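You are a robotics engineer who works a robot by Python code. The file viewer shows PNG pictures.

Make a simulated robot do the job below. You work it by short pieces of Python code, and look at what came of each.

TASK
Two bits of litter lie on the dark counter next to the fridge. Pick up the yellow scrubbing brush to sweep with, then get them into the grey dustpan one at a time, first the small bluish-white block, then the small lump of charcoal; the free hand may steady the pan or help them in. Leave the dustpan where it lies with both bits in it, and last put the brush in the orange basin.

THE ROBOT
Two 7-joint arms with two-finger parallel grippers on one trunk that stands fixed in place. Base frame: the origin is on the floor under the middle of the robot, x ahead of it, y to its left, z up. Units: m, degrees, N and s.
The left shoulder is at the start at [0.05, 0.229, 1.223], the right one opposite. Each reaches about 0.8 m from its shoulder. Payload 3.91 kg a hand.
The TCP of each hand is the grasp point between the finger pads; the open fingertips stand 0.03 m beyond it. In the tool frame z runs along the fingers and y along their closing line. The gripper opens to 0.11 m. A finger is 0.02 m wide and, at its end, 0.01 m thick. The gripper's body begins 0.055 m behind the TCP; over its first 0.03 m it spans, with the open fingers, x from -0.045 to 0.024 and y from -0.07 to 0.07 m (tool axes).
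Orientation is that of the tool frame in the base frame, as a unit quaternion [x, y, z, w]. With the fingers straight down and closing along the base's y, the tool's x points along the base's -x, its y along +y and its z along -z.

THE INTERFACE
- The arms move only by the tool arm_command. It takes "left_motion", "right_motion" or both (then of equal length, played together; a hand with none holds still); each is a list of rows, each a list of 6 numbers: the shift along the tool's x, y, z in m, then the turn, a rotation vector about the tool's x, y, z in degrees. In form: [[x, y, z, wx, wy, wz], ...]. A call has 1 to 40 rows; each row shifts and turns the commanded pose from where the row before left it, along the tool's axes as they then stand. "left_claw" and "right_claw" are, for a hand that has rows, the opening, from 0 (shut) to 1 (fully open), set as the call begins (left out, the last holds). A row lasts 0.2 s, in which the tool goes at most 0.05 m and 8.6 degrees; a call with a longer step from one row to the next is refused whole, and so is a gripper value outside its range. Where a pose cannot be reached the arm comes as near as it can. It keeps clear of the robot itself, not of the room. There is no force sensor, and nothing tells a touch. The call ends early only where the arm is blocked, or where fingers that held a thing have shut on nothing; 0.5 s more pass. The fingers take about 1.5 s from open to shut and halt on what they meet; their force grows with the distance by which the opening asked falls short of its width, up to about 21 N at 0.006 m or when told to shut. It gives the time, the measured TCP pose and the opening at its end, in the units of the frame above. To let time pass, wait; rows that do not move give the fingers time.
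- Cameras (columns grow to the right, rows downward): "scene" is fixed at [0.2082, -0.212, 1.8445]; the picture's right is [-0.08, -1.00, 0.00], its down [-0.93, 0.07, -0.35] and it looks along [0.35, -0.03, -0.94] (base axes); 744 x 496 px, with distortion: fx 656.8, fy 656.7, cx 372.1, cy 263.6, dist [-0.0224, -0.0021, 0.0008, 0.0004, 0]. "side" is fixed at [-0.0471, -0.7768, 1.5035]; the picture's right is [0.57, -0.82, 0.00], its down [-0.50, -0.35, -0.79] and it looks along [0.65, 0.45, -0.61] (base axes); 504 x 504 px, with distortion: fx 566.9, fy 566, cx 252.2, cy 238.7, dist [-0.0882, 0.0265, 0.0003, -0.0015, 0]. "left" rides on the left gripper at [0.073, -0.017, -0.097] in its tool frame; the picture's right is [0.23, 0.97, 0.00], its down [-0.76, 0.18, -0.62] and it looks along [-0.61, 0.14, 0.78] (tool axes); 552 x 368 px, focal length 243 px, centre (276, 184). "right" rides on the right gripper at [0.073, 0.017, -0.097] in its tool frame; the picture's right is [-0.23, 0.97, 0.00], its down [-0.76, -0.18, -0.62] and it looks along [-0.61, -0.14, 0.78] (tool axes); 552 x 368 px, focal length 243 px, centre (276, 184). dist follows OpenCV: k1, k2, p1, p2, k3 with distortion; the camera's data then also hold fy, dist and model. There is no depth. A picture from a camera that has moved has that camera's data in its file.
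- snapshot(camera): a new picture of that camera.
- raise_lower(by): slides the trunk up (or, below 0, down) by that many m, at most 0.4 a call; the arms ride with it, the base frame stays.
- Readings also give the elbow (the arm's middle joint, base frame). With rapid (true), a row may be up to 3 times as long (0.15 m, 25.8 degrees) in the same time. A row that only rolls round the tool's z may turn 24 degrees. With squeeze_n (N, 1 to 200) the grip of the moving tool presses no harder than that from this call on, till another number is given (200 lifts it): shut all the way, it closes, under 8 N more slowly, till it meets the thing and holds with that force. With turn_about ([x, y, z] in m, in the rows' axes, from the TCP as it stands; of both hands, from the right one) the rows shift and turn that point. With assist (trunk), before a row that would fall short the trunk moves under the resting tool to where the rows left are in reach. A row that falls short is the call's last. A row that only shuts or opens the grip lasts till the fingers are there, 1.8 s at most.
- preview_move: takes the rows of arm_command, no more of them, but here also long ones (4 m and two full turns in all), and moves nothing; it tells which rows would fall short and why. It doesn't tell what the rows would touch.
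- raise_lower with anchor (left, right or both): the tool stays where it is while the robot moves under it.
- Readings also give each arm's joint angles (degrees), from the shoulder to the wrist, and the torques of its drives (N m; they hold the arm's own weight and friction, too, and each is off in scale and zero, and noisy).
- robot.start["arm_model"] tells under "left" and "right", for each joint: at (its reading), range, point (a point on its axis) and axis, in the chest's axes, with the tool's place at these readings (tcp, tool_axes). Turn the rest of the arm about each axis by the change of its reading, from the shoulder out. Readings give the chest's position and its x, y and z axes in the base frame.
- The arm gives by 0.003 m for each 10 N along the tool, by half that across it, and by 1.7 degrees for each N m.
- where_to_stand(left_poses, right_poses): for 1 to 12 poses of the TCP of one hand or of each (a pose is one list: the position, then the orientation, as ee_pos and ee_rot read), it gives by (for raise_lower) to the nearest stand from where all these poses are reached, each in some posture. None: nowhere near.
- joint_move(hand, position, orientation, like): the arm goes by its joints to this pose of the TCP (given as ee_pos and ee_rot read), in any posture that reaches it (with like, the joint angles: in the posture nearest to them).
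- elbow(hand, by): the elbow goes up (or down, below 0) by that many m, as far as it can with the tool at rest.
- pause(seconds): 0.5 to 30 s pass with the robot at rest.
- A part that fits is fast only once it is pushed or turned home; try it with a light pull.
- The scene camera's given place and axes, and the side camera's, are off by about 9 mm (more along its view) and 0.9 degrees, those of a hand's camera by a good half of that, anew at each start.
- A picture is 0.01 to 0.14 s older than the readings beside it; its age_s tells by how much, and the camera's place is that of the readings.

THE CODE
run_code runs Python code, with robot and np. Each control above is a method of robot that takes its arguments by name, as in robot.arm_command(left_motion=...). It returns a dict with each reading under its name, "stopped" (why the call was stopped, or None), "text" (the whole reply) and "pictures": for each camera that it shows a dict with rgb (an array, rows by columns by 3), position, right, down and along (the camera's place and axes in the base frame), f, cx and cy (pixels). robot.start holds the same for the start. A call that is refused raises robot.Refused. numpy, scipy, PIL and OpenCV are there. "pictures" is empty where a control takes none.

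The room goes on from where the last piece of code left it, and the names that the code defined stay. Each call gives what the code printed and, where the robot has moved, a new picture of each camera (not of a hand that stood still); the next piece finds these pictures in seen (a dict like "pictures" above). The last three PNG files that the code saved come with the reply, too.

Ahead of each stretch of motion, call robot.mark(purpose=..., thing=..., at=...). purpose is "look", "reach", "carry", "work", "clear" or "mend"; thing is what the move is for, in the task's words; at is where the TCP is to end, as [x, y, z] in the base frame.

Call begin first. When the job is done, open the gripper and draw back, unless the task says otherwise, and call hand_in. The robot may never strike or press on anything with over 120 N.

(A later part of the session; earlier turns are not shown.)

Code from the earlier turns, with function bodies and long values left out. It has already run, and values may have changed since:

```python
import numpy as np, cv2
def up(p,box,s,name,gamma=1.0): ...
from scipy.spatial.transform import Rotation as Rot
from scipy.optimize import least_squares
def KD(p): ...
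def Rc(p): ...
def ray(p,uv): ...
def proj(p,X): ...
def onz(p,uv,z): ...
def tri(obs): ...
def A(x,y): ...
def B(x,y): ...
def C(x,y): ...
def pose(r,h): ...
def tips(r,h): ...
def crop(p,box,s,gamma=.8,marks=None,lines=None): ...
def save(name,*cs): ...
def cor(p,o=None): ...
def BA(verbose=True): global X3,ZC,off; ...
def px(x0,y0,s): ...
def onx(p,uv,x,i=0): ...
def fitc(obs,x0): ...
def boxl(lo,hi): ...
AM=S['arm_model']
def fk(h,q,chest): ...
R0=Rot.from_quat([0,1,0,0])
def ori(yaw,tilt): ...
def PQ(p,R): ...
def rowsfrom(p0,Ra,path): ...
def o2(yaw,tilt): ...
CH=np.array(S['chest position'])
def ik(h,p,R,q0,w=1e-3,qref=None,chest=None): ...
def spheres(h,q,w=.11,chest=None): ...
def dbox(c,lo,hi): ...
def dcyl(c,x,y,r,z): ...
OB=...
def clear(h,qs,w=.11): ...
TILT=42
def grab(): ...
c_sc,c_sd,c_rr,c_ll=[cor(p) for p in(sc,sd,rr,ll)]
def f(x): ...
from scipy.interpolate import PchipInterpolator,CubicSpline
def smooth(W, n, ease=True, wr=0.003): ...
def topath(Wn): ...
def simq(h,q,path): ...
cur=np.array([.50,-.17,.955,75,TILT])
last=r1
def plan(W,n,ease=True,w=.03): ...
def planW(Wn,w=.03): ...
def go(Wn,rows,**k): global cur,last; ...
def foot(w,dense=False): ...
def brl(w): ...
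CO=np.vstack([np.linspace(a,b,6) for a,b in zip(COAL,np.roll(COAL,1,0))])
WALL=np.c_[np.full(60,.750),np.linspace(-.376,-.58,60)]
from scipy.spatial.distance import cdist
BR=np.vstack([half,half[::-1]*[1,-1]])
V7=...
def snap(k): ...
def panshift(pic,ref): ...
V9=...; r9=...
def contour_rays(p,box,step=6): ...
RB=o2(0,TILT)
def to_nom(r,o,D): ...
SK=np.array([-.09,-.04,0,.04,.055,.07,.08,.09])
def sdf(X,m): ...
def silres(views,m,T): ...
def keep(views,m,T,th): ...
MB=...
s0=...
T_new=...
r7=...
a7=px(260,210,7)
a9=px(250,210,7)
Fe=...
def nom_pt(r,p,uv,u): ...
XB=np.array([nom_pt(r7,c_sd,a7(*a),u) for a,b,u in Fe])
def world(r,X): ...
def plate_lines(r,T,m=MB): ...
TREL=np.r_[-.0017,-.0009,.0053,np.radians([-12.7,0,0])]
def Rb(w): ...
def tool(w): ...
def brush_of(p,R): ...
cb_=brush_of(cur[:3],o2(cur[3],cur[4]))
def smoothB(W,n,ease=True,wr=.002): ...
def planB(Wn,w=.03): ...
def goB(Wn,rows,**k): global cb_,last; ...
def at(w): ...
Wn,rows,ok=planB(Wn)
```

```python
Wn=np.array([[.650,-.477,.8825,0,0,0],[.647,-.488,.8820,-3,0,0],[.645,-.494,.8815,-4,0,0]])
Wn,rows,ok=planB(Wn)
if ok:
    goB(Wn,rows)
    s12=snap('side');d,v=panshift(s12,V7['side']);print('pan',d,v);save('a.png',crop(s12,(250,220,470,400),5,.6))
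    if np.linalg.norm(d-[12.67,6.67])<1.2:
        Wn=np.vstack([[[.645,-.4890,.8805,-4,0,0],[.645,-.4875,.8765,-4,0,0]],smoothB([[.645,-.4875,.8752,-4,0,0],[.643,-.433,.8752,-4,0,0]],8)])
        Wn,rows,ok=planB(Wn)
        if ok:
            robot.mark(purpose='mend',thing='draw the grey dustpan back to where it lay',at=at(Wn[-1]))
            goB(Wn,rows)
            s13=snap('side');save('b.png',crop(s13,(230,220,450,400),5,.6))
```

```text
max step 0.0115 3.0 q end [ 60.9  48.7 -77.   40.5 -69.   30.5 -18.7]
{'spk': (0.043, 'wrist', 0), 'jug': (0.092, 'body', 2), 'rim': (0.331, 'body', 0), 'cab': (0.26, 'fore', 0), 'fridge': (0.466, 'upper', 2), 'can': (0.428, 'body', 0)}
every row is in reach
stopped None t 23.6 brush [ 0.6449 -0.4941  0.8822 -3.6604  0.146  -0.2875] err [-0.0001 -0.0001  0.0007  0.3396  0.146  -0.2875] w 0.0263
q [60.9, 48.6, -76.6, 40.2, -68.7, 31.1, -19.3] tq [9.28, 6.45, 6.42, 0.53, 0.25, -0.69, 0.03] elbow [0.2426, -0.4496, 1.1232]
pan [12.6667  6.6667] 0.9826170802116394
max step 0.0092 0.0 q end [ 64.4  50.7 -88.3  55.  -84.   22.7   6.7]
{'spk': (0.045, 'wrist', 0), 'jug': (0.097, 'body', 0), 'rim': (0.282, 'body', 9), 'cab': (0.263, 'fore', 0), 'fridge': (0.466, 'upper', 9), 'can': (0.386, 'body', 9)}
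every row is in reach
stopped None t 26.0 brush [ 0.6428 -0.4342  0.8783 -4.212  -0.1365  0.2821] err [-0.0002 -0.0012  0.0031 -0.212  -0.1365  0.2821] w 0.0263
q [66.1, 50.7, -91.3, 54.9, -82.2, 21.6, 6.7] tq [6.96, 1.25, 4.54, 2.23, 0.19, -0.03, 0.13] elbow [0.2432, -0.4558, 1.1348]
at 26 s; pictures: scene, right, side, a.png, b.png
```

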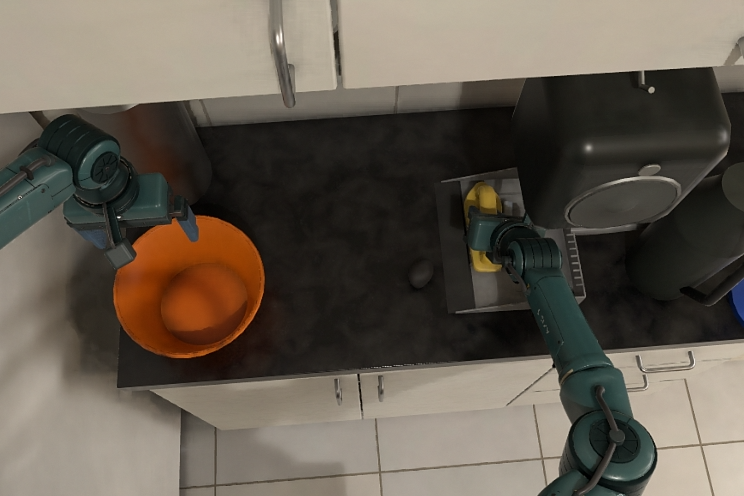

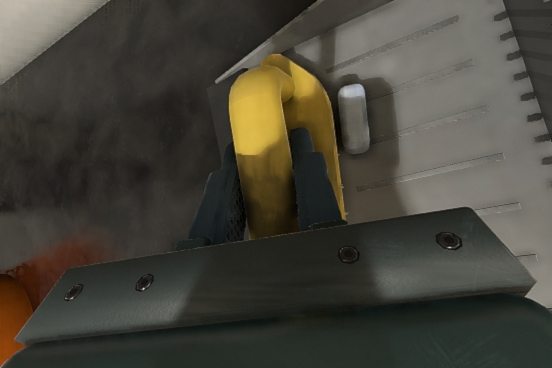

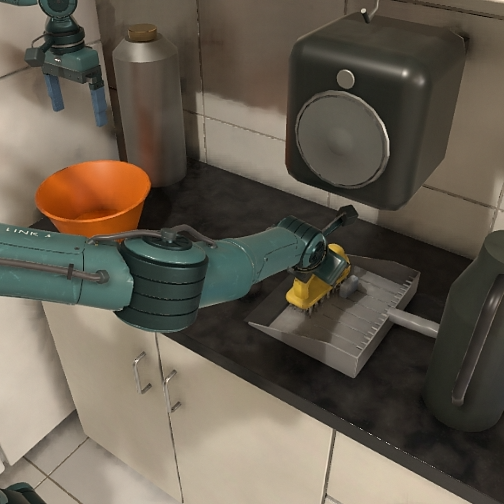

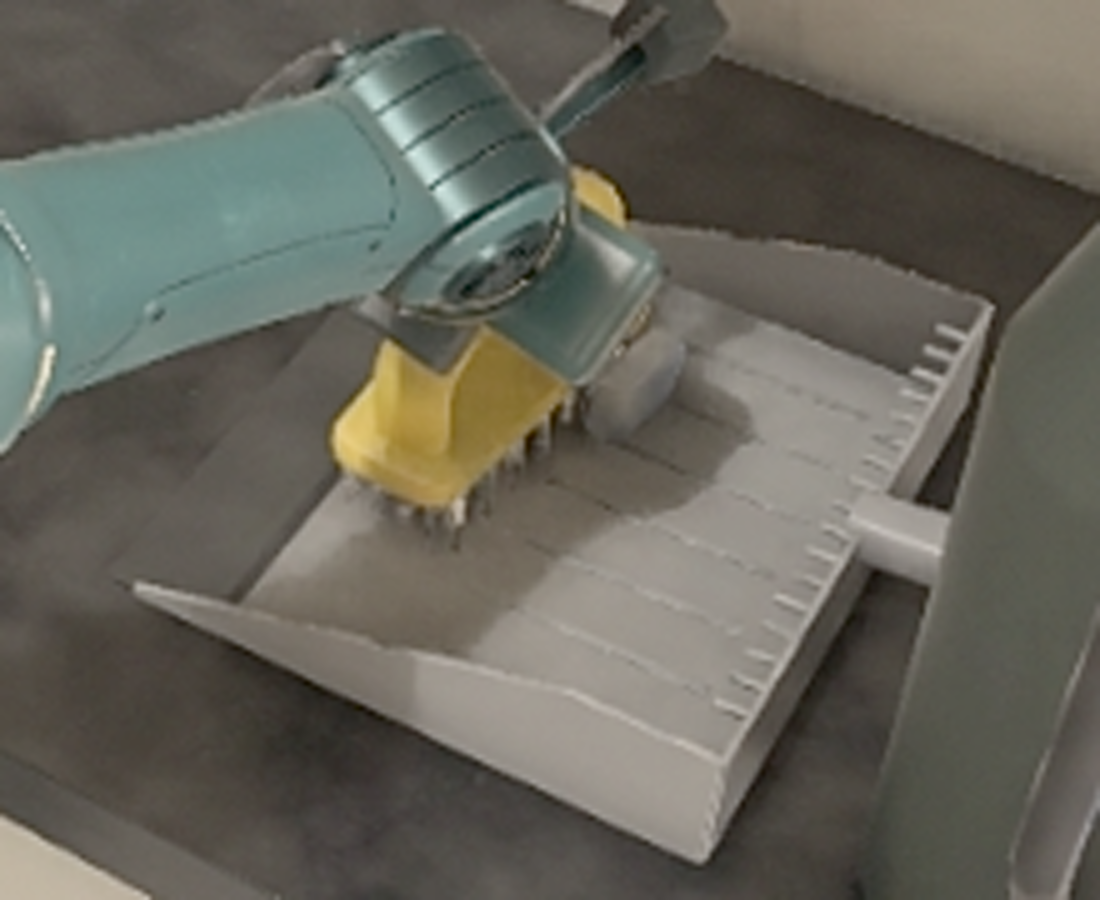

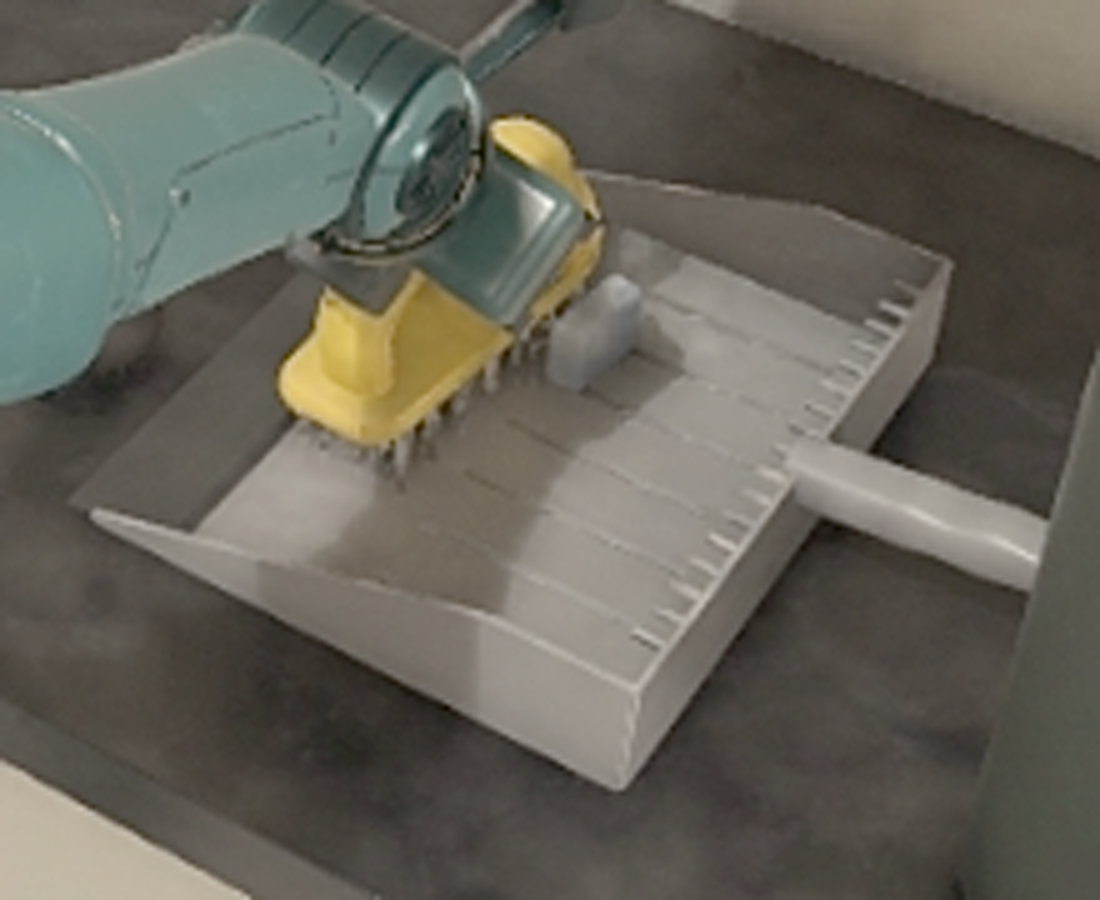

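```python
V13=grab();sb=px(230,220,5)
print('pan offset',onz(c_sd,sb(91,513),.7999)-X3['wall tip near'],onz(c_sd,sb(638,688),.8446)-X3['back top near'])
STc=[.603,-.261,.8772,3.5,0,0]
Wn=smoothB([cb_,[.642,-.430,.888,-4,0,0],[.634,-.385,.910,-3,-3,0],[.618,-.32,.919,0,-3,0],[.606,-.268,.908,2.5,0,0],[.603,-.258,.890,3.5,0,0],STc],14)
for w in Wn:
    F=foot(w,True);print(np.round(w,4),'coal',cdist(F,CO).min().round(3))
Wn,rows,ok=planB(Wn)
if ok:
    robot.mark(purpose='carry',thing='yellow scrubbing brush, to behind the small lump of charcoal',at=at(STc))
    goB(Wn,rows)
    s14=snap('side');save('a.png',crop(s14,(190,210,450,400),5,.6))
```

```text
pan offset [ 0.0015  0.0071 -0.    ] [-0.0012  0.0056  0.    ]
[ 0.6427 -0.4322  0.8809 -4.      0.      0.    ] coal 0.063
[ 0.6415 -0.4281  0.8909 -3.987  -0.0694  0.    ] coal 0.058
[ 0.639  -0.4136  0.9007 -3.7225 -1.2919  0.    ] coal 0.044
[ 0.6357 -0.3943  0.9077 -3.2551 -2.7345  0.    ] coal 0.025
[ 0.6322 -0.3765  0.9119 -2.715  -3.      0.    ] coal 0.008
[ 0.6279 -0.3588  0.9153 -1.947  -3.      0.    ] coal 0.001
[ 0.6232 -0.3407  0.9178 -1.0395 -3.      0.    ] coal 0.001
[ 0.6187 -0.3228  0.919  -0.1343 -3.      0.    ] coal 0.003
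[ 0.6144 -0.3041  0.918   0.7    -2.4132  0.    ] coal 0.002
[ 0.6101 -0.285   0.9144  1.538  -0.9674  0.    ] coal 0.001
[ 0.6064 -0.2695  0.9088  2.3916 -0.0156  0.    ] coal 0.001
[ 0.6032 -0.2588  0.8946  3.4105  0.      0.    ] coal 0.012
[ 0.603  -0.259   0.8824  3.5     0.      0.    ] coal 0.012
[ 0.603  -0.261   0.8772  3.5     0.      0.    ] coal 0.01
max step 0.0207 1.7 q end [  65.8   48.8  -93.2   82.8 -133.8   28.6   60.1]
{'spk': (0.025, 'wrist', 3), 'jug': (0.153, 'body', 0), 'rim': (0.118, 'body', 12), 'cab': (0.233, 'wrist', 7), 'fridge': (0.466, 'upper', 13), 'can': (0.249, 'finger', 11)}
every row is in reach
stopped None t 29.1 brush [ 0.6038 -0.2608  0.8778  3.3382  0.1658  0.1367] err [ 0.0008  0.0002  0.0006 -0.1618  0.1658  0.1367] w 0.0263
q [68.3, 48.5, -97.2, 82.7, -134.5, 27.2, 63.3] tq [8.82, 2.74, 8.99, 1.37, -0.58, -0.66, 0.05] elbow [0.2552, -0.4473, 1.1398]
at 29 s; pictures: scene, right, side, a.png
```

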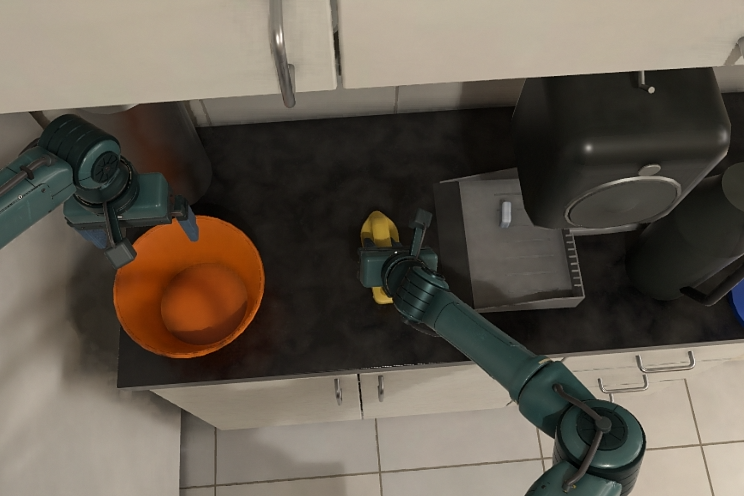

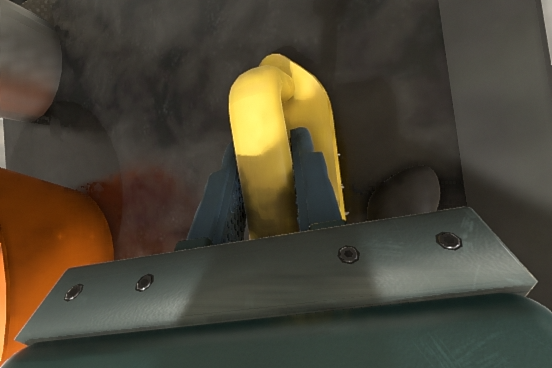

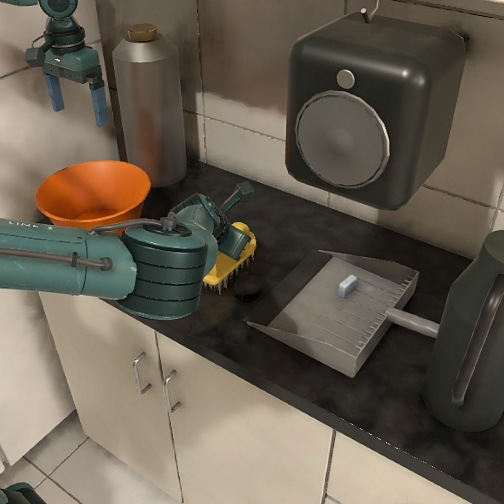

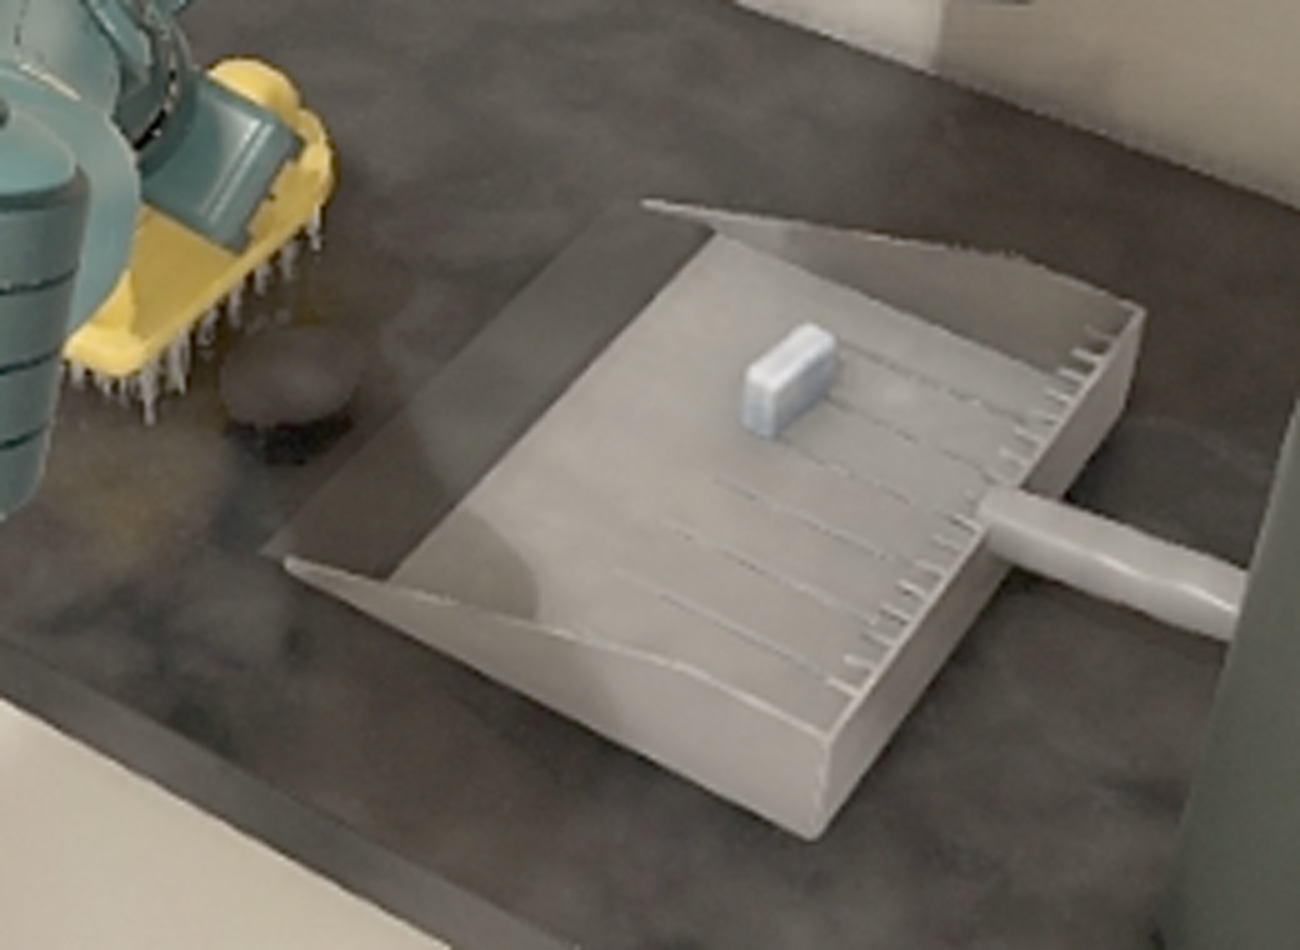

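```python
def panshift(pic,ref):
    g=lambda im:cv2.resize(cv2.cvtColor(np.array(im),cv2.COLOR_RGB2GRAY),None,fx=3,fy=3,interpolation=cv2.INTER_CUBIC)
    T=g(ref['rgb'][345:385,335:380]);I=g(pic['rgb'][325:405,315:400])
    m=cv2.matchTemplate(I,T,cv2.TM_CCOEFF_NORMED);_,v,_,l=cv2.minMaxLoc(m);return np.array(l)/3-20,v
Wn=np.array([[.603,y,z,3.5,0,0] for y,z in[(-.266,.8770),(-.276,.8768),(-.289,.8768),(-.302,.8770),(-.311,.8805),(-.319,.8830),(-.326,.8840)]])
Wn,rows,ok=planB(Wn)
ENDc=[.605,-.428,.8825,3.5,0,0]
if ok:
    robot.mark(purpose='work',thing='sweep the small lump of charcoal into the grey dustpan',at=at(ENDc))
    goB(Wn,rows)
    s15=snap('side');d,v=panshift(s15,s14);print('pan',d,v);save('a.png',crop(s15,(190,210,450,400),4,.6))
    if np.linalg.norm(d)<2.5 and v>.8:
        Wn=smoothB([cb_,[.604,-.355,.8873,3.5,0,0],[.604,-.378,.8850,3.5,0,0],ENDc],10)
        Wn,rows,ok=planB(Wn)
        if ok:
            goB(Wn,rows)
            s16=snap('side');print('pan',panshift(s16,s14));save('b.png',crop(s16,(190,210,450,400),4,.6))
```

```text
max step 0.013 0.0 q end [  73.2   54.1 -103.5   79.5 -117.6   20.    47.3]
{'spk': (0.076, 'fore', 6), 'jug': (0.251, 'body', 6), 'rim': (0.125, 'body', 0), 'cab': (0.262, 'fore', 6), 'fridge': (0.466, 'upper', 6), 'can': (0.256, 'finger', 0)}
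every row is in reach
stopped None t 30.8 brush [ 0.602  -0.3275  0.8857  3.3382  0.1658  0.1367] err [-0.001  -0.0015  0.0017 -0.1618  0.1658  0.1367] w 0.0263
q [73.5, 54.2, -104.0, 79.8, -118.4, 19.8, 48.5] tq [9.37, 1.27, 8.52, 0.05, -0.21, -0.68, 0.03] elbow [0.2366, -0.4665, 1.1641]
pan [0. 0.] 0.9996170401573181
max step 0.013 0.0 q end [ 66.9  58.6 -94.3  66.  -73.7  20.9  -4.6]
{'spk': (0.052, 'wrist', 6), 'jug': (0.149, 'body', 9), 'rim': (0.188, 'body', 0), 'cab': (0.259, 'fore', 2), 'fridge': (0.466, 'upper', 9), 'can': (0.313, 'body', 0)}
every row is in reach
stopped None t 33.3 brush [ 0.6048 -0.4275  0.8821  3.2979  0.0597  0.1291] err [-0.0002  0.0005 -0.0004 -0.2021  0.0597  0.1291] w 0.0263
q [67.8, 58.6, -96.0, 66.1, -72.9, 20.1, -4.4] tq [8.5, 3.55, 8.73, -0.2, 0.17, -0.88, 0.02] elbow [0.2127, -0.4856, 1.1542]
pan (array([0., 0.]), 0.9909543395042419)
at 33 s; pictures: scene, right, side, a.png, b.png
```

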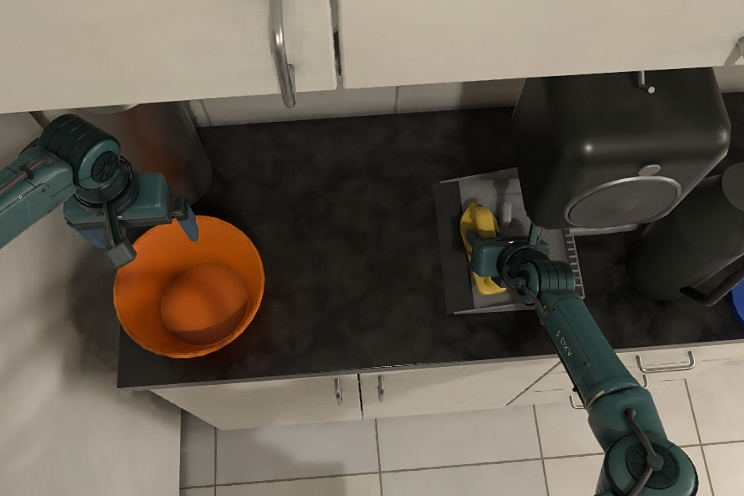

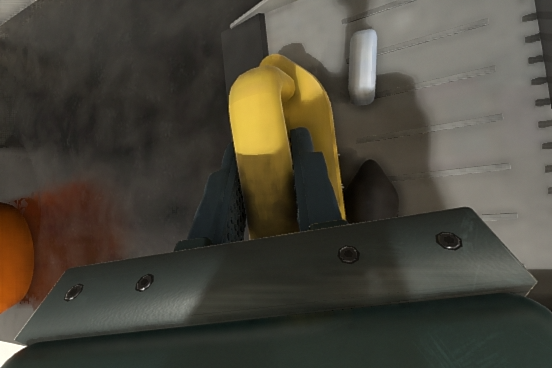

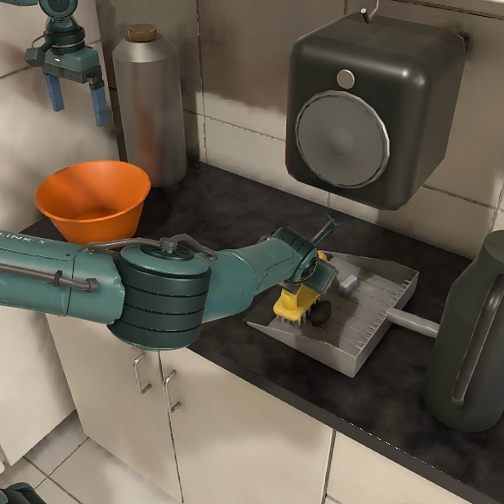

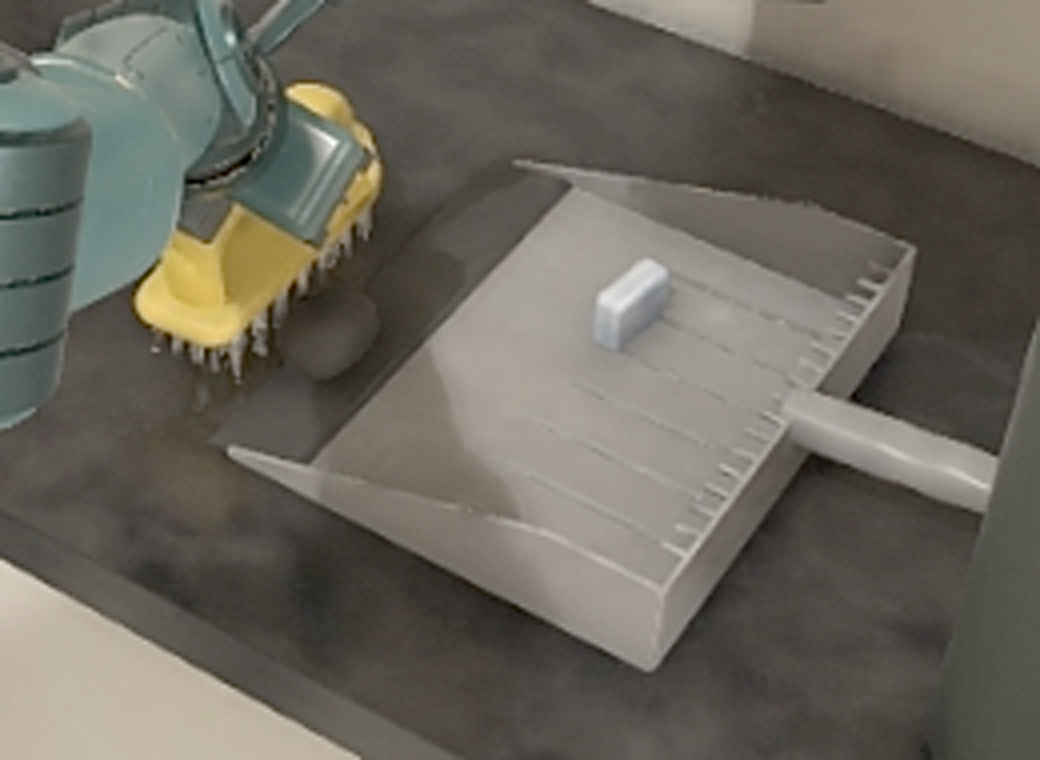

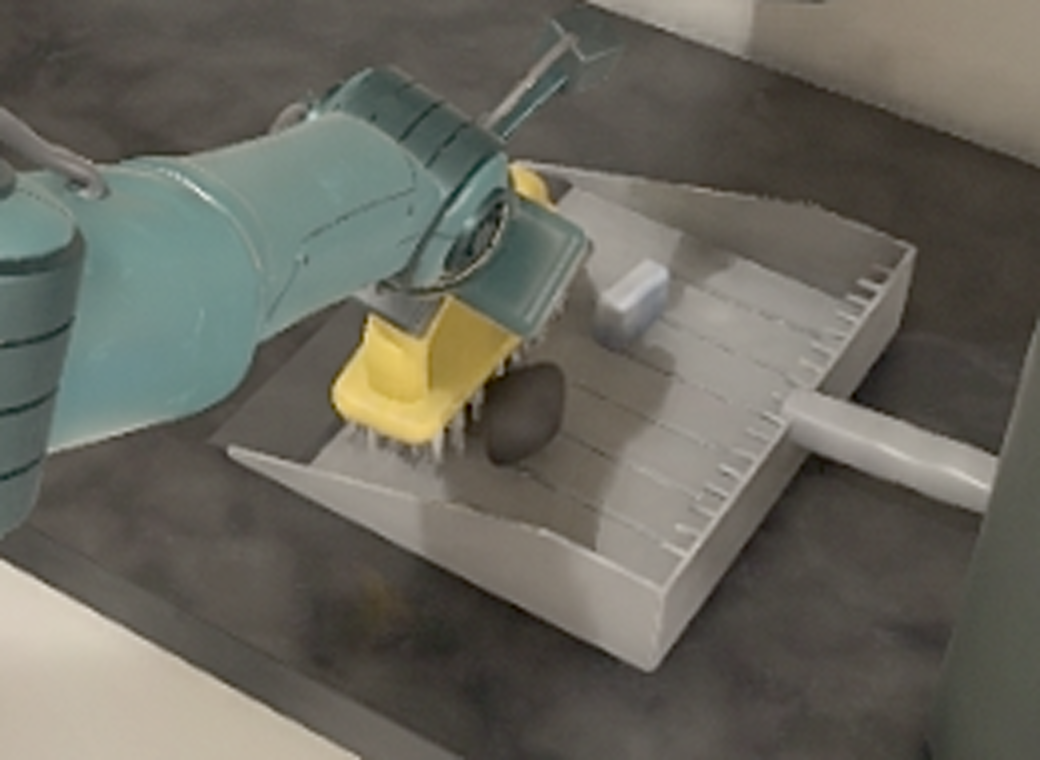

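```python
BC=np.array([.5605,.0407])
yaw=30;u=np.array([np.cos(np.radians(yaw)),np.sin(np.radians(yaw))])
PL=np.r_[BC-.003*u,.888,yaw,-4,-1.5]
PL[:2]-=(Rb(PL).apply([0,0,-.055]))[:2]
ABV=PL.copy();ABV[2]=.985
WR=smoothB([cb_,[.605,-.405,.8835,3.5,0,0],[.600,-.33,.905,6,-3,0],[.585,-.21,.975,15,-6,0],[.570,-.10,1.005,23,-6,0],[.558,.02,1.004,29,-5,-1],ABV],26)
down=smoothB([ABV,PL],6)
qsR=simq('right',np.array(last['right_joint angles']),[tool(w) for w in np.vstack([WR,down])])
print(PL,clear('right',qsR,.03));print(np.round(qsR[::4]))
SR=[(c,r) for q in qsR for n,c,r in spheres('right',q,.03)];CR=np.array([c for c,r in SR]);RR=np.array([r for c,r in SR])
pL,RL=pose(last,'left');qL=np.array(last['left_joint angles']);print(pL,qL)
def lpath(tg,yw,tl,n=14):
    mid=pL+(np.array(tg)-pL)*[.6,.5,.2]
    W=smooth([np.r_[pL,0,0],np.r_[mid,yw*.4,tl*.4],np.r_[tg,yw,tl]],n)
    return [(w[:3],ori(w[3],w[4])*R0.inv()*RL) for w in W]
for tg,yw,tl in[((.45,.02,1.28),0,0),((.45,-.02,1.28),0,0),((.46,.04,1.30),0,0),((.44,.03,1.32),0,0),((.40,.03,1.30),0,-20),((.46,.055,1.33),0,0)]:
    qs=simq('left',qL,lpath(tg,yw,tl));E=np.array([fk('left',q,CH)[2][3] for q in qs])
    SL=spheres('left',qs[-1]);d=(cdist([c for n,c,r in SL],CR)-np.array([r for n,c,r in SL])[:,None]-RR).min()
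    print(tg,tl,np.round(qs[-1]),'elbow y',np.round(E[::2,1],3),'end',np.round(E[-1],3),'arms',round(d,3),clear('left',qs[2:])['cab'])
```

```text
[ 0.5572  0.0432  0.888  30.     -4.     -1.5   ] {'spk': (0.051, 'wrist', 2), 'jug': (0.155, 'body', 0), 'rim': (0.008, 'body', 31), 'cab': (0.162, 'wrist', 17), 'fridge': (0.205, 'body', 31), 'can': (0.111, 'finger', 31)}
[[  69.   58.  -97.   67.  -75.   20.   -2.]
 [  74.   57. -102.   80. -111.   22.   37.]
 [  77.   55.  -99.   91. -124.   33.   48.]
 [  81.   50.  -98.   98. -125.   40.   51.]
 [  83.   42.  -96.  100. -125.   45.   53.]
 [  83.   30.  -96.   97. -126.   48.   57.]
 [  81.   19.  -96.   89. -126.   48.   57.]
 [  76.   17.  -98.   85. -131.   43.   58.]]
[0.5734 0.0552 1.0792] [ 117.4   -0.3 -139.6   58.   142.6  -70.7   35.9]
(0.45, 0.02, 1.28) 0 [ 145.    3. -129.   73.  152.  -86.   47.] elbow y [0.216 0.226 0.231 0.234 0.237 0.237 0.233] end [0.237 0.232 1.471] arms 0.055 (0.001, 'wrist', 0)
(0.45, -0.02, 1.28) 0 [ 143.   -3. -127.   66.  153.  -88.   49.] elbow y [0.215 0.217 0.216 0.214 0.211 0.207 0.201] end [0.244 0.199 1.463] arms 0.052 (0.001, 'wrist', 0)
(0.46, 0.04, 1.3) 0 [ 146.    5. -130.   69.  152.  -90.   43.] elbow y [0.217 0.229 0.238 0.242 0.246 0.246 0.24 ] end [0.235 0.239 1.472] arms 0.077 (-0.003, 'wrist', 0)
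(0.44, 0.03, 1.32) 0 [ 148.    4. -128.   70.  153.  -92.   46.] elbow y [0.217 0.23  0.238 0.243 0.246 0.245 0.239] end [0.224 0.237 1.48 ] arms 0.096 (0.001, 'wrist', 0)
(0.4, 0.03, 1.3) -20 [ 142.    5. -126.   69.  163. -104.   48.] elbow y [0.217 0.23  0.24  0.245 0.249 0.249 0.241] end [0.249 0.239 1.461] arms 0.092 (0.003, 'wrist', 0)
(0.46, 0.055, 1.33) 0 [ 147.    5. -130.   65.  152.  -95.   41.] elbow y [0.218 0.234 0.245 0.251 0.255 0.253 0.245] end [0.229 0.243 1.476] arms 0.11 (-0.005, 'wrist', 0)
at 33 s; pictures: none, as the robot has not moved
```

```python
def lp(Ws,n,p0=None):
    W=smoothB([pL if p0 is None else p0]+Ws,n);return [(w,RL) for w in W]
LA=lp([[.535,.005,1.088],[.485,-.03,1.14]],9)
LB=lp([[.45,-.04,1.21],[.425,-.025,1.30]],9,LA[-1][0])
RA=np.vstack([[[.605,-.424,.8826,3.5,0,0],[.605,-.416,.8830,3.5,0,0],[.605,-.405,.8840,3.5,0,0]],[[.604,-.388,.887,3.7,-.3,0],[.603,-.365,.893,4.3,-1,0],[.601,-.338,.903,5.5,-2.3,0],[.598,-.313,.914,7,-3.5,0],[.596,-.296,.923,8.2,-4.2,0],[.595,-.289,.927,8.7,-4.5,0]]])
RBp=smoothB([RA[-1],[.585,-.21,.972,15,-6,0],[.570,-.11,1.003,23,-6,0],[.559,.015,1.004,29,-5,-1],ABV],16)
qa=simq('left',qL,LA+LB);E=np.array([fk('left',q,CH)[2][3] for q in qa]);print(np.round(E[:,1],3),np.round(qa[8]),np.round(qa[-1]))
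print([clear('left',[q])['cab'][0] for q in qa])
qb=simq('right',np.array(last['right_joint angles']),[tool(w) for w in np.vstack([RA,RBp])])
def armd(ql,qr):
    a=spheres('left',ql);b=spheres('right',qr,.03)
    return (cdist([c for n,c,r in a],[c for n,c,r in b])-np.array([r for n,c,r in a])[:,None]-np.array([r for n,c,r in b])).min()
print([round(armd(qa[min(i,len(qa)-1)],q),3) for i,q in enumerate(qb)]);print(clear('right',qb,.03))
def brushpts(w):
    F=np.vstack([np.linspace(a,b,6) for a,b in zip(BR[:-1],BR[1:])])
    return w[:3]+Rb(w).apply(np.vstack([np.c_[F,np.full(len(F),-.049)],np.c_[F*[.88,.85],np.full(len(F),-.0775)]]))
print('brush to rim',[round(min(OB['rim'](c) for c in brushpts(w)),3) for w in RBp])
```

```text
[0.212 0.206 0.199 0.193 0.189 0.186 0.184 0.184 0.184 0.184 0.184 0.186
 0.188 0.191 0.194 0.199 0.201 0.203] [ 131.   -6. -133.   72.  147.  -71.   50.] [ 147.   -2. -125.   69.  154.  -89.   51.]
[0.008, 0.008, 0.006, 0.006, 0.006, 0.008, 0.013, 0.019, 0.023, 0.027, 0.035, 0.047, 0.055, 0.049, 0.054, 0.061, 0.067, 0.069]
[np.float64(0.338), np.float64(0.338), np.float64(0.311), np.float64(0.281), np.float64(0.248), np.float64(0.214), np.float64(0.186), np.float64(0.171), np.float64(0.165), np.float64(0.161), np.float64(0.152), np.float64(0.137), np.float64(0.123), np.float64(0.114), np.float64(0.109), np.float64(0.109), np.float64(0.107), np.float64(0.1), np.float64(0.09), np.float64(0.082), np.float64(0.077), np.float64(0.075), np.float64(0.073), np.float64(0.079), np.float64(0.083)]
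{'spk': (0.05, 'wrist', 3), 'jug': (0.153, 'body', 0), 'rim': (0.065, 'finger', 19), 'cab': (0.162, 'wrist', 21), 'fridge': (0.205, 'body', 24), 'can': (0.111, 'finger', 24)}
brush to rim [np.float64(0.184), np.float64(0.168), np.float64(0.146), np.float64(0.123), np.float64(0.101), np.float64(0.08), np.float64(0.057), np.float64(0.036), np.float64(0.022), np.float64(0.022), np.float64(0.023), np.float64(0.024), np.float64(0.028), np.float64(0.034), np.float64(0.036), np.float64(0.037)]
at 33 s; pictures: none, as the robot has not moved
```

```python
LA=lp([[.53,.005,1.082],[.48,-.03,1.13]],9)
LB=lp([[.448,-.04,1.21],[.425,-.025,1.30]],9,LA[-1][0])
rowsL=rowsfrom(pL,RL,LA);rowsR=rowsfrom(*tool(cb_),[tool(w) for w in RA])
pv=robot.preview_move(left_motion=rowsL,right_motion=rowsR);print(pv['text'])
if 'every row is in reach' in pv['text']:
    robot.mark(purpose='carry',thing='yellow scrubbing brush to the orange basin (left hand makes room)',at=at(PL))
    goB(RA,rowsR,left_motion=rowsL);print(last['left_elbow'],last['left_joint angles'],last['left_ee_pos'])
    save('a.png',crop(snap('side'),(190,210,450,400),4,.6))
    if last['stopped'] is None and last['left_elbow'][1]<.198:
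        rowsL=rowsfrom(*LA[-1],LB)+[[0.]*6]*(len(RBp)-len(LB));rowsR=rowsfrom(*tool(cb_),[tool(w) for w in RBp])
        pv=robot.preview_move(left_motion=rowsL,right_motion=rowsR);print(pv['text'])
        if 'every row is in reach' in pv['text']:
            goB(RBp,rowsR,left_motion=rowsL);print(last['left_elbow'],last['left_joint angles'],last['left_ee_pos'])
```

```text
every row is in reach
stopped None t 35.5 brush [ 0.593  -0.289   0.928   9.0449 -4.2198  0.0269] err [-0.002  -0.      0.001   0.3449  0.2802  0.0269] w 0.0259
q [79.8, 55.2, -105.2, 89.2, -122.7, 27.6, 49.9] tq [8.37, 0.29, 8.77, 0.2, -0.22, -0.69, 0.01] elbow [0.24, -0.4733, 1.1855]
[0.3161, 0.2154, 1.3811] [122.8, 0.5, -120.1, 74.4, 130.9, -75.1, 59.4] [0.4793, -0.03, 1.1292]
at 35 s; pictures: scene, right, left, side, a.png
```

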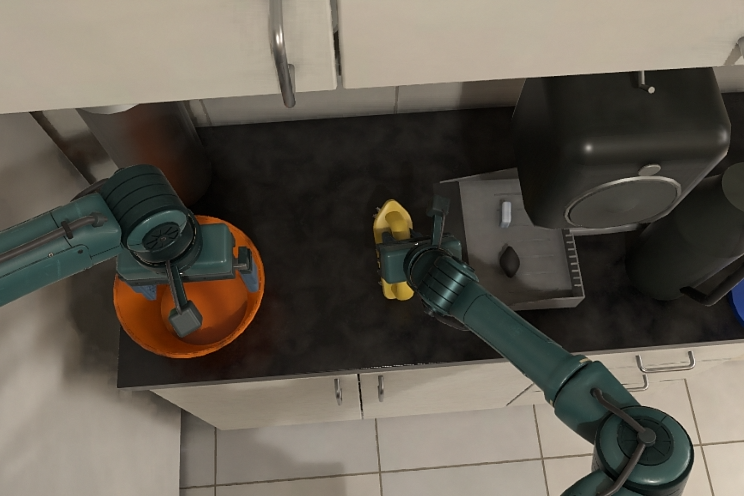

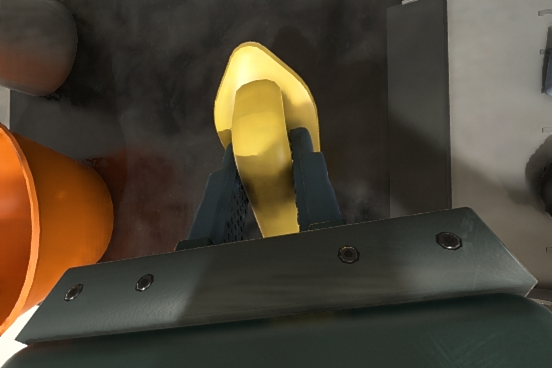

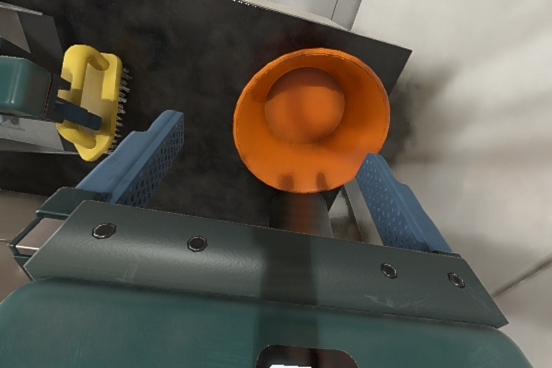

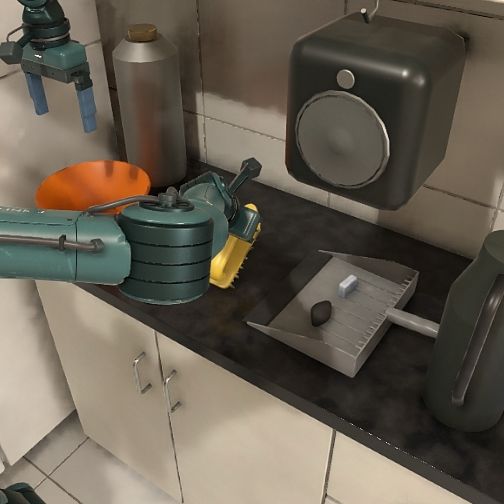

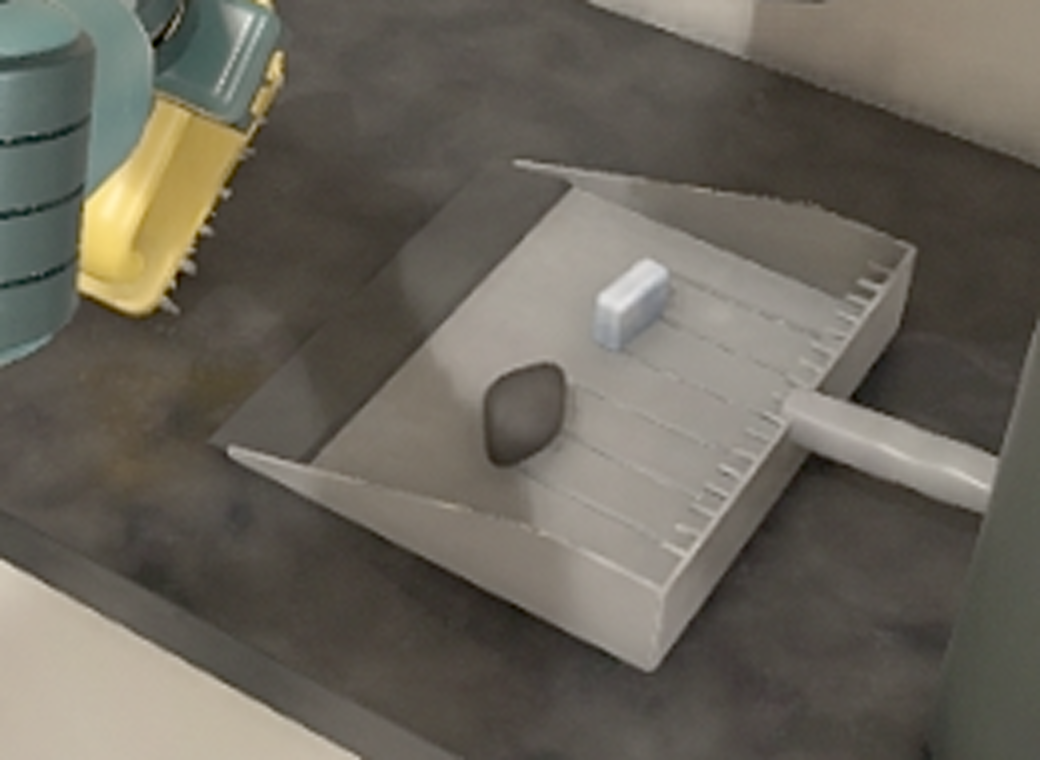

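```python
V17=grab();r17=last;print(last['text'])
save('a.png',crop(V17['left'],(0,20,160,180),5,.7),crop(V17['right'],(190,25,360,250),4,.7))
save('b.png',crop(V17['scene'],(350,175,480,320),5,.7),crop(V17['side'],(170,150,290,300),5,.7))
nv=[]
for p,box,st in[(V17['side'],(205,190,275,300),3),(V17['right'],(200,30,340,230),4),(V17['scene'],(365,190,425,310),3),(V17['left'],(45,35,140,170),3)]:
    o,D,v=contour_rays(p,box,st);nv.append(to_nom(r17,o,D))
best=None
for ro in(0,10):
  for pi in(-10,-25):
    s=least_squares(lambda T:np.r_[silres(nv,MB,T),T[:3]/[.02,.002,.02]],np.r_[0,0,0,np.radians([ro,pi,0])],loss='cauchy',f_scale=3,x_scale=[.003]*3+[.05]*3)
    print(s.cost,s.x[:3],np.degrees(s.x[3:]))
    if best is None or s.cost<best.cost: best=s
T17=best.x
for th in(.004,.002):
    nk=keep(nv,MB,T17,th)
    s=least_squares(lambda T:np.r_[silres(nk,MB,T),T[:3]/[.02,.002,.02]],T17,loss='soft_l1',x_scale=[.003]*3+[.05]*3);T17=s.x
    print('now',T17[:3],np.degrees(T17[3:]),np.median(np.abs(s.fun)),[len(v[1]) for v in nk],[len(v[1]) for v in nv])
```

```text
clock: 35.5
left_ee_pos: [0.4793, -0.03, 1.1292]
left_ee_rot: [-0.001, 1.0, 0.0, 0.0]
left_gripper_width: 0.11
left_joint angles: [122.8, 0.5, -120.1, 74.4, 130.9, -75.1, 59.4]
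left_joint torques: [12.06, 3.17, 6.13, -3.41, 0.02, -0.16, 0.05]
left_elbow: [0.3161, 0.2154, 1.3811]
right_ee_pos: [0.5944, -0.2871, 0.9229]
right_ee_rot: [0.93, 0.047, 0.351, -0.097]
right_gripper_width: 0.0259
right_joint angles: [79.8, 55.2, -105.2, 89.2, -122.7, 27.6, 49.9]
right_joint torques: [8.37, 0.29, 8.77, 0.2, -0.22, -0.69, 0.01]
right_elbow: [0.24, -0.4733, 1.1855]
left joints allow a turn about the tool's z of: [240.0, -130.0]
right joints allow a turn about the tool's z of: [190.0, -270.0]
trunk travel left (down, up): [-0.443, 0.06]
chest position: [0.0003, 0.0007, 1.2246]
chest axes: [[1.0, 0.0, -0.0001], [0.0, 1.0, 0.0], [0.0001, 0.0, 1.0]]
1277.9574256154772 [-0.0182  0.0011 -0.0221] [  0.0078 -40.4504   0.4888]
1277.958004764778 [-0.0182  0.0011 -0.0221] [  0.0085 -40.4519   0.4903]
1277.957421178682 [-0.0182  0.0011 -0.0221] [  0.0076 -40.4497   0.4891]
1277.711502009014 [-0.0184  0.0009 -0.0223] [  0.0744 -40.7677   0.5618]
now [-0.0184  0.0007 -0.022 ] [  0.4476 -40.6165   0.5954] 0.5717719666636562 [93, 213, 136, 191] [93, 260, 157, 216]
now [-0.0185  0.001  -0.0218] [  0.0818 -40.7549   0.5458] 0.4892363021265426 [78, 199, 108, 183] [93, 260, 157, 216]
at 35 s; pictures: a.png, b.png
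```

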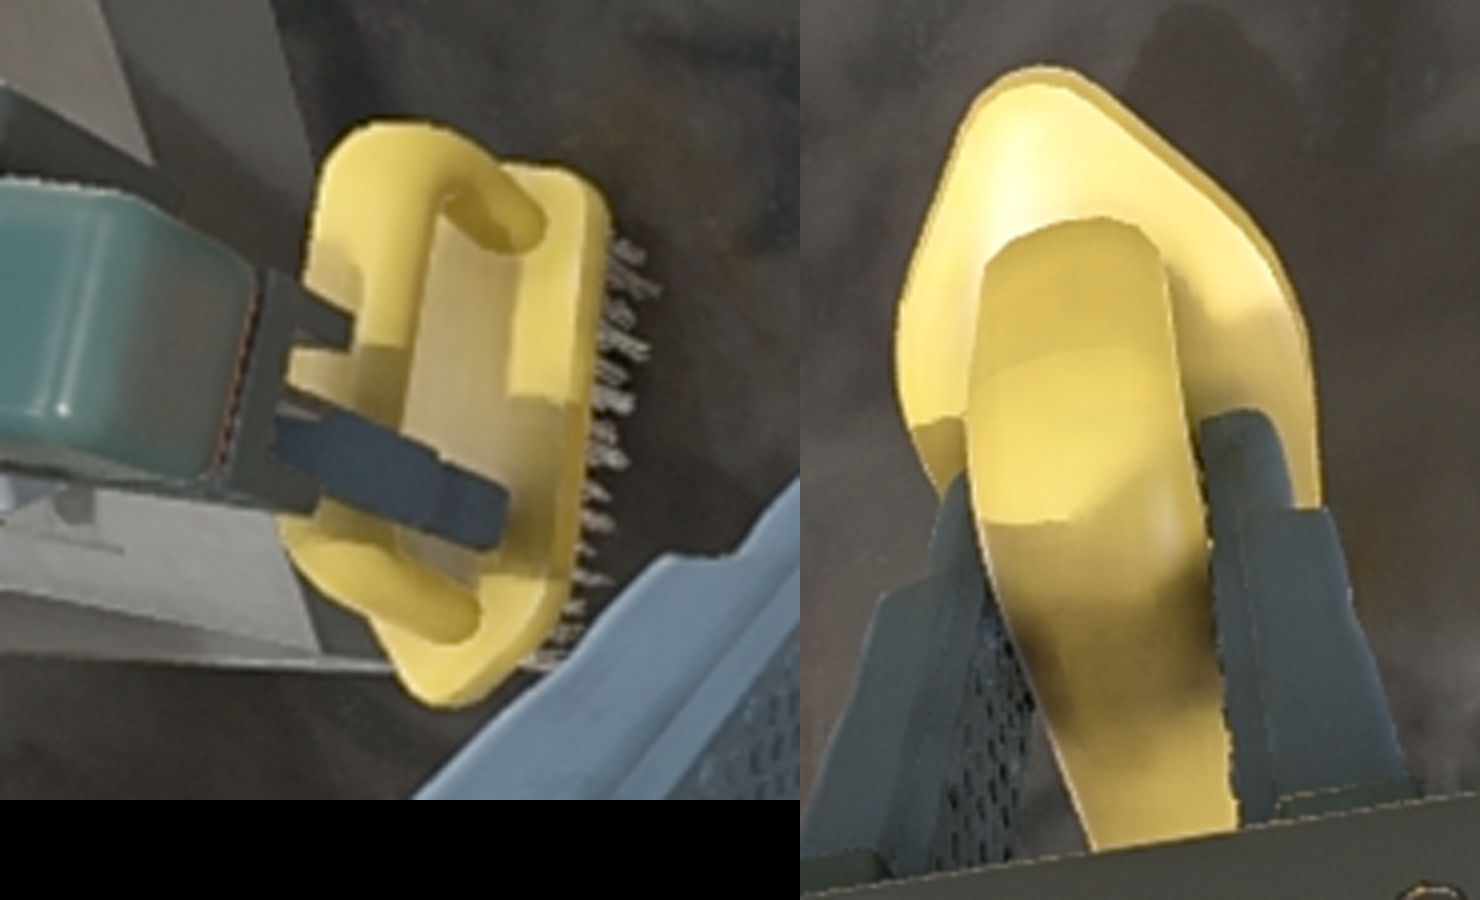

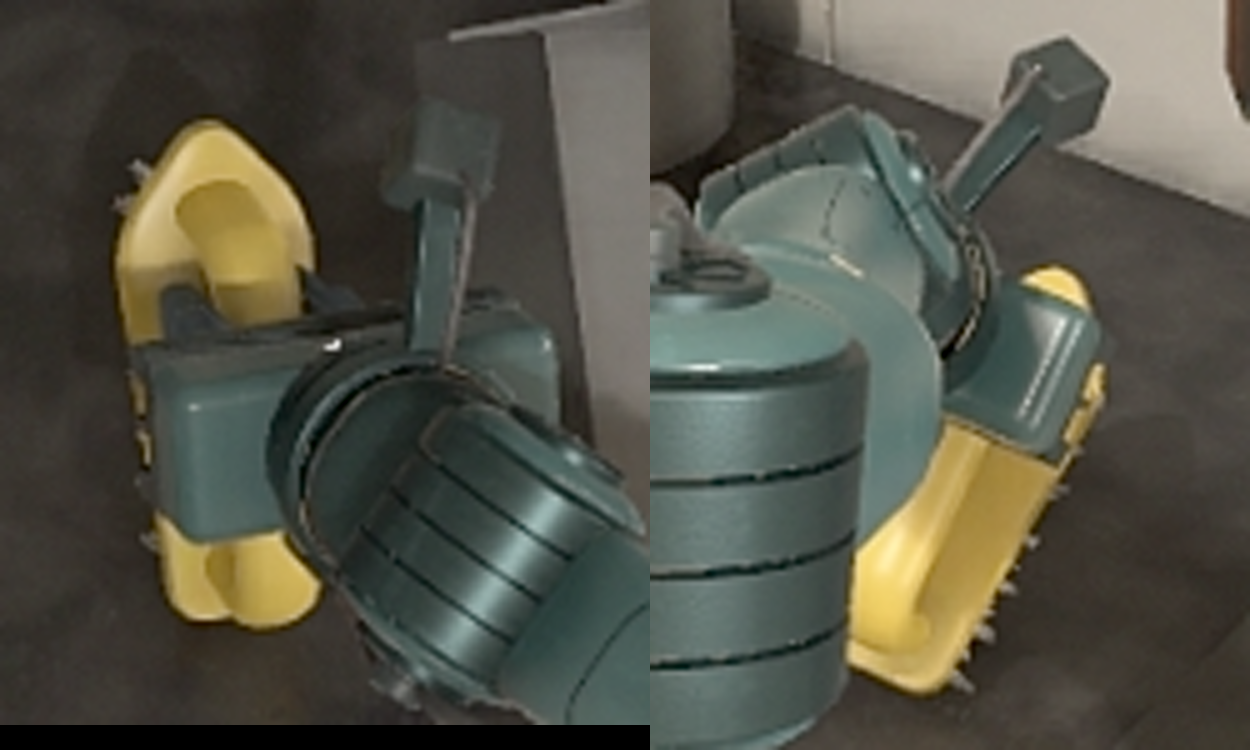

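```python
pT,RT=tool(cb_)
TREL=np.r_[T17[:3]-[.0004,0,-.0011],T17[3:]]
cb_=brush_of(pT,RT);print(cb_,'lowest',brushpts(brush_of(*pose(last,'right')))[:,2].min())
def ctl(h,q,path,k=.25):
    rg=np.array(AM[h]['range']);mid=rg.mean(1);hf=(rg[:,1]-rg[:,0])/2;qs=[]
    for p,R in path:
        ex=np.sign(q-mid)*np.maximum(0,np.abs(q-mid)-.8*hf)
        q,e=ik(h,p,R,q,qref=q-k*ex);qs.append(q)
    return qs
for k in(.25,.6,1):print(k,np.round(ctl('left',qL,LA,k)[-1],1))
yaw=35;u=np.array([np.cos(np.radians(yaw)),np.sin(np.radians(yaw))])
PL=np.r_[BC,.893,yaw,0,5]
PL[:2]-=(Rb(PL).apply([.001,0,-.06]))[:2]
ABV=PL.copy();ABV[2]=.985
RBp=smoothB([cb_,[.578,-.265,.930,10,5,35],[.572,-.19,.980,17,2,22],[.563,-.10,1.004,25,0,9],[.556,.012,1.004,34,0,5],ABV],17)
down=smoothB([ABV,PL],6)
qR=np.array(last['right_joint angles'])
qsR=ctl('right',qR,[tool(w) for w in np.vstack([RBp,down])],.6)
print(PL,clear('right',qsR,.03));print(np.round(qsR[::3]),np.round(qsR[-1]))
print('brush to rim',[float(round(min(OB['rim'](c) for c in brushpts(w)),3)) for w in RBp])
print('lowest',[float(round(brushpts(w)[:,2].min(),3)) for w in RBp])
SR=[(c,r) for q in qsR[8:] for n,c,r in spheres('right',q,.03)];CR=np.array([c for c,r in SR]);RR=np.array([r for c,r in SR])
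qL1=np.array(last['left_joint angles'])
def dR(q):
    SL=spheres('left',q);return (cdist([c for n,c,r in SL],CR)-np.array([r for n,c,r in SL])[:,None]-RR).min()
print('now',dR(qL1))
for qt in([145,-2,-119,74,120,-75,59],[146,-2,-119,66,125,-75,59],[150,-3,-118,62,125,-80,65],[150,-3,-118,66,125,-55,80],[155,-3,-118,66,128,-70,80],[150,-4,-112,62,125,-60,70]):
    path=[fk('left',q,CH)[:2] for q in np.linspace(qL1,qt,9)[1:]]
    o=[]
    for k in(0,.6):
        qs=ctl('left',qL1,path,k);o.append(max(fk('left',q,CH)[2][3][1] for q in qs).round(3))
    print(qt,np.round(path[-1][0],3),np.round(qs[-1]),'elbow y max',o,'arms',dR(qs[-1]).round(3),clear('left',qs)['cab'])
```

```text
[ 0.5771 -0.2861  0.9015  2.3018 10.6379 40.3401] lowest 0.7970232520799921
0.25 [ 123.8   -0.1 -121.4   74.   132.7  -74.7   58.4]
0.6 [ 120.9    1.5 -116.9   74.   127.8  -77.3   60.7]
1 [ 119.5    2.2 -114.7   74.   125.4  -78.6   61.7]
[ 0.5554  0.0371  0.893  35.      0.      5.    ] {'spk': (0.074, 'fore', 0), 'jug': (0.27, 'elbow', 0), 'rim': (0.056, 'body', 22), 'cab': (0.079, 'wrist', 10), 'fridge': (0.174, 'body', 16), 'can': (0.029, 'cam', 14)}
[[  81.   54. -106.   89. -121.   30.   48.]
 [  89.   47. -106.   88. -106.   45.   36.]
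 [  93.   36. -104.   83.  -95.   59.   32.]
 [  95.   21. -103.   71.  -87.   72.   26.]
 [  93.    7. -101.   59.  -84.   76.   21.]
 [  91.   -5. -101.   46.  -84.   76.   17.]
 [  88.   -7. -102.   44.  -85.   74.   16.]
 [  81.  -10. -104.   37.  -87.   69.   13.]] [  80.  -10. -104.   36.  -87.   69.   12.]
brush to rim [0.173, 0.164, 0.149, 0.131, 0.111, 0.09, 0.07, 0.05, 0.035, 0.026, 0.021, 0.018, 0.018, 0.021, 0.032, 0.037, 0.038]
lowest [0.801, 0.814, 0.831, 0.847, 0.863, 0.877, 0.888, 0.9, 0.91, 0.916, 0.917, 0.919, 0.92, 0.921, 0.919, 0.907, 0.902]
now -0.031710307382953176
[145, -2, -119, 74, 120, -75, 59] [ 0.502 -0.034  1.307] [ 144.   -1. -117.   74.  118.  -76.   60.] elbow y max [np.float64(0.213), np.float64(0.214)] arms 0.011 (0.032, 'body', 5)
[146, -2, -119, 66, 125, -75, 59] [ 0.514 -0.037  1.35 ] [ 144.   -1. -116.   66.  121.  -77.   60.] elbow y max [np.float64(0.214), np.float64(0.214)] arms 0.065 (0.019, 'body', 4)
[150, -3, -118, 62, 125, -80, 65] [ 0.5   -0.032  1.397] [ 149.   -2. -116.   62.  123.  -81.   66.] elbow y max [np.float64(0.213), np.float64(0.213)] arms 0.114 (0.015, 'body', 3)
[150, -3, -118, 66, 125, -55, 80] [ 0.517 -0.104  1.41 ] [ 148.   -2. -114.   66.  120.  -57.   82.] elbow y max [np.float64(0.213), np.float64(0.214)] arms 0.099 (-0.013, 'finger', 6)
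[155, -3, -118, 66, 128, -70, 80] [ 0.481 -0.068  1.42 ] [ 153.   -2. -114.   66.  123.  -72.   82.] elbow y max [np.float64(0.213), np.float64(0.214)] arms 0.119 (0.015, 'finger', 7)
[150, -4, -112, 62, 125, -60, 70] [ 0.493 -0.124  1.436] [ 149.   -3. -109.   62.  122.  -61.   71.] elbow y max [np.float64(0.212), np.float64(0.213)] arms 0.126 (-0.013, 'finger', 5)
at 35 s; pictures: none, as the robot has not moved
```

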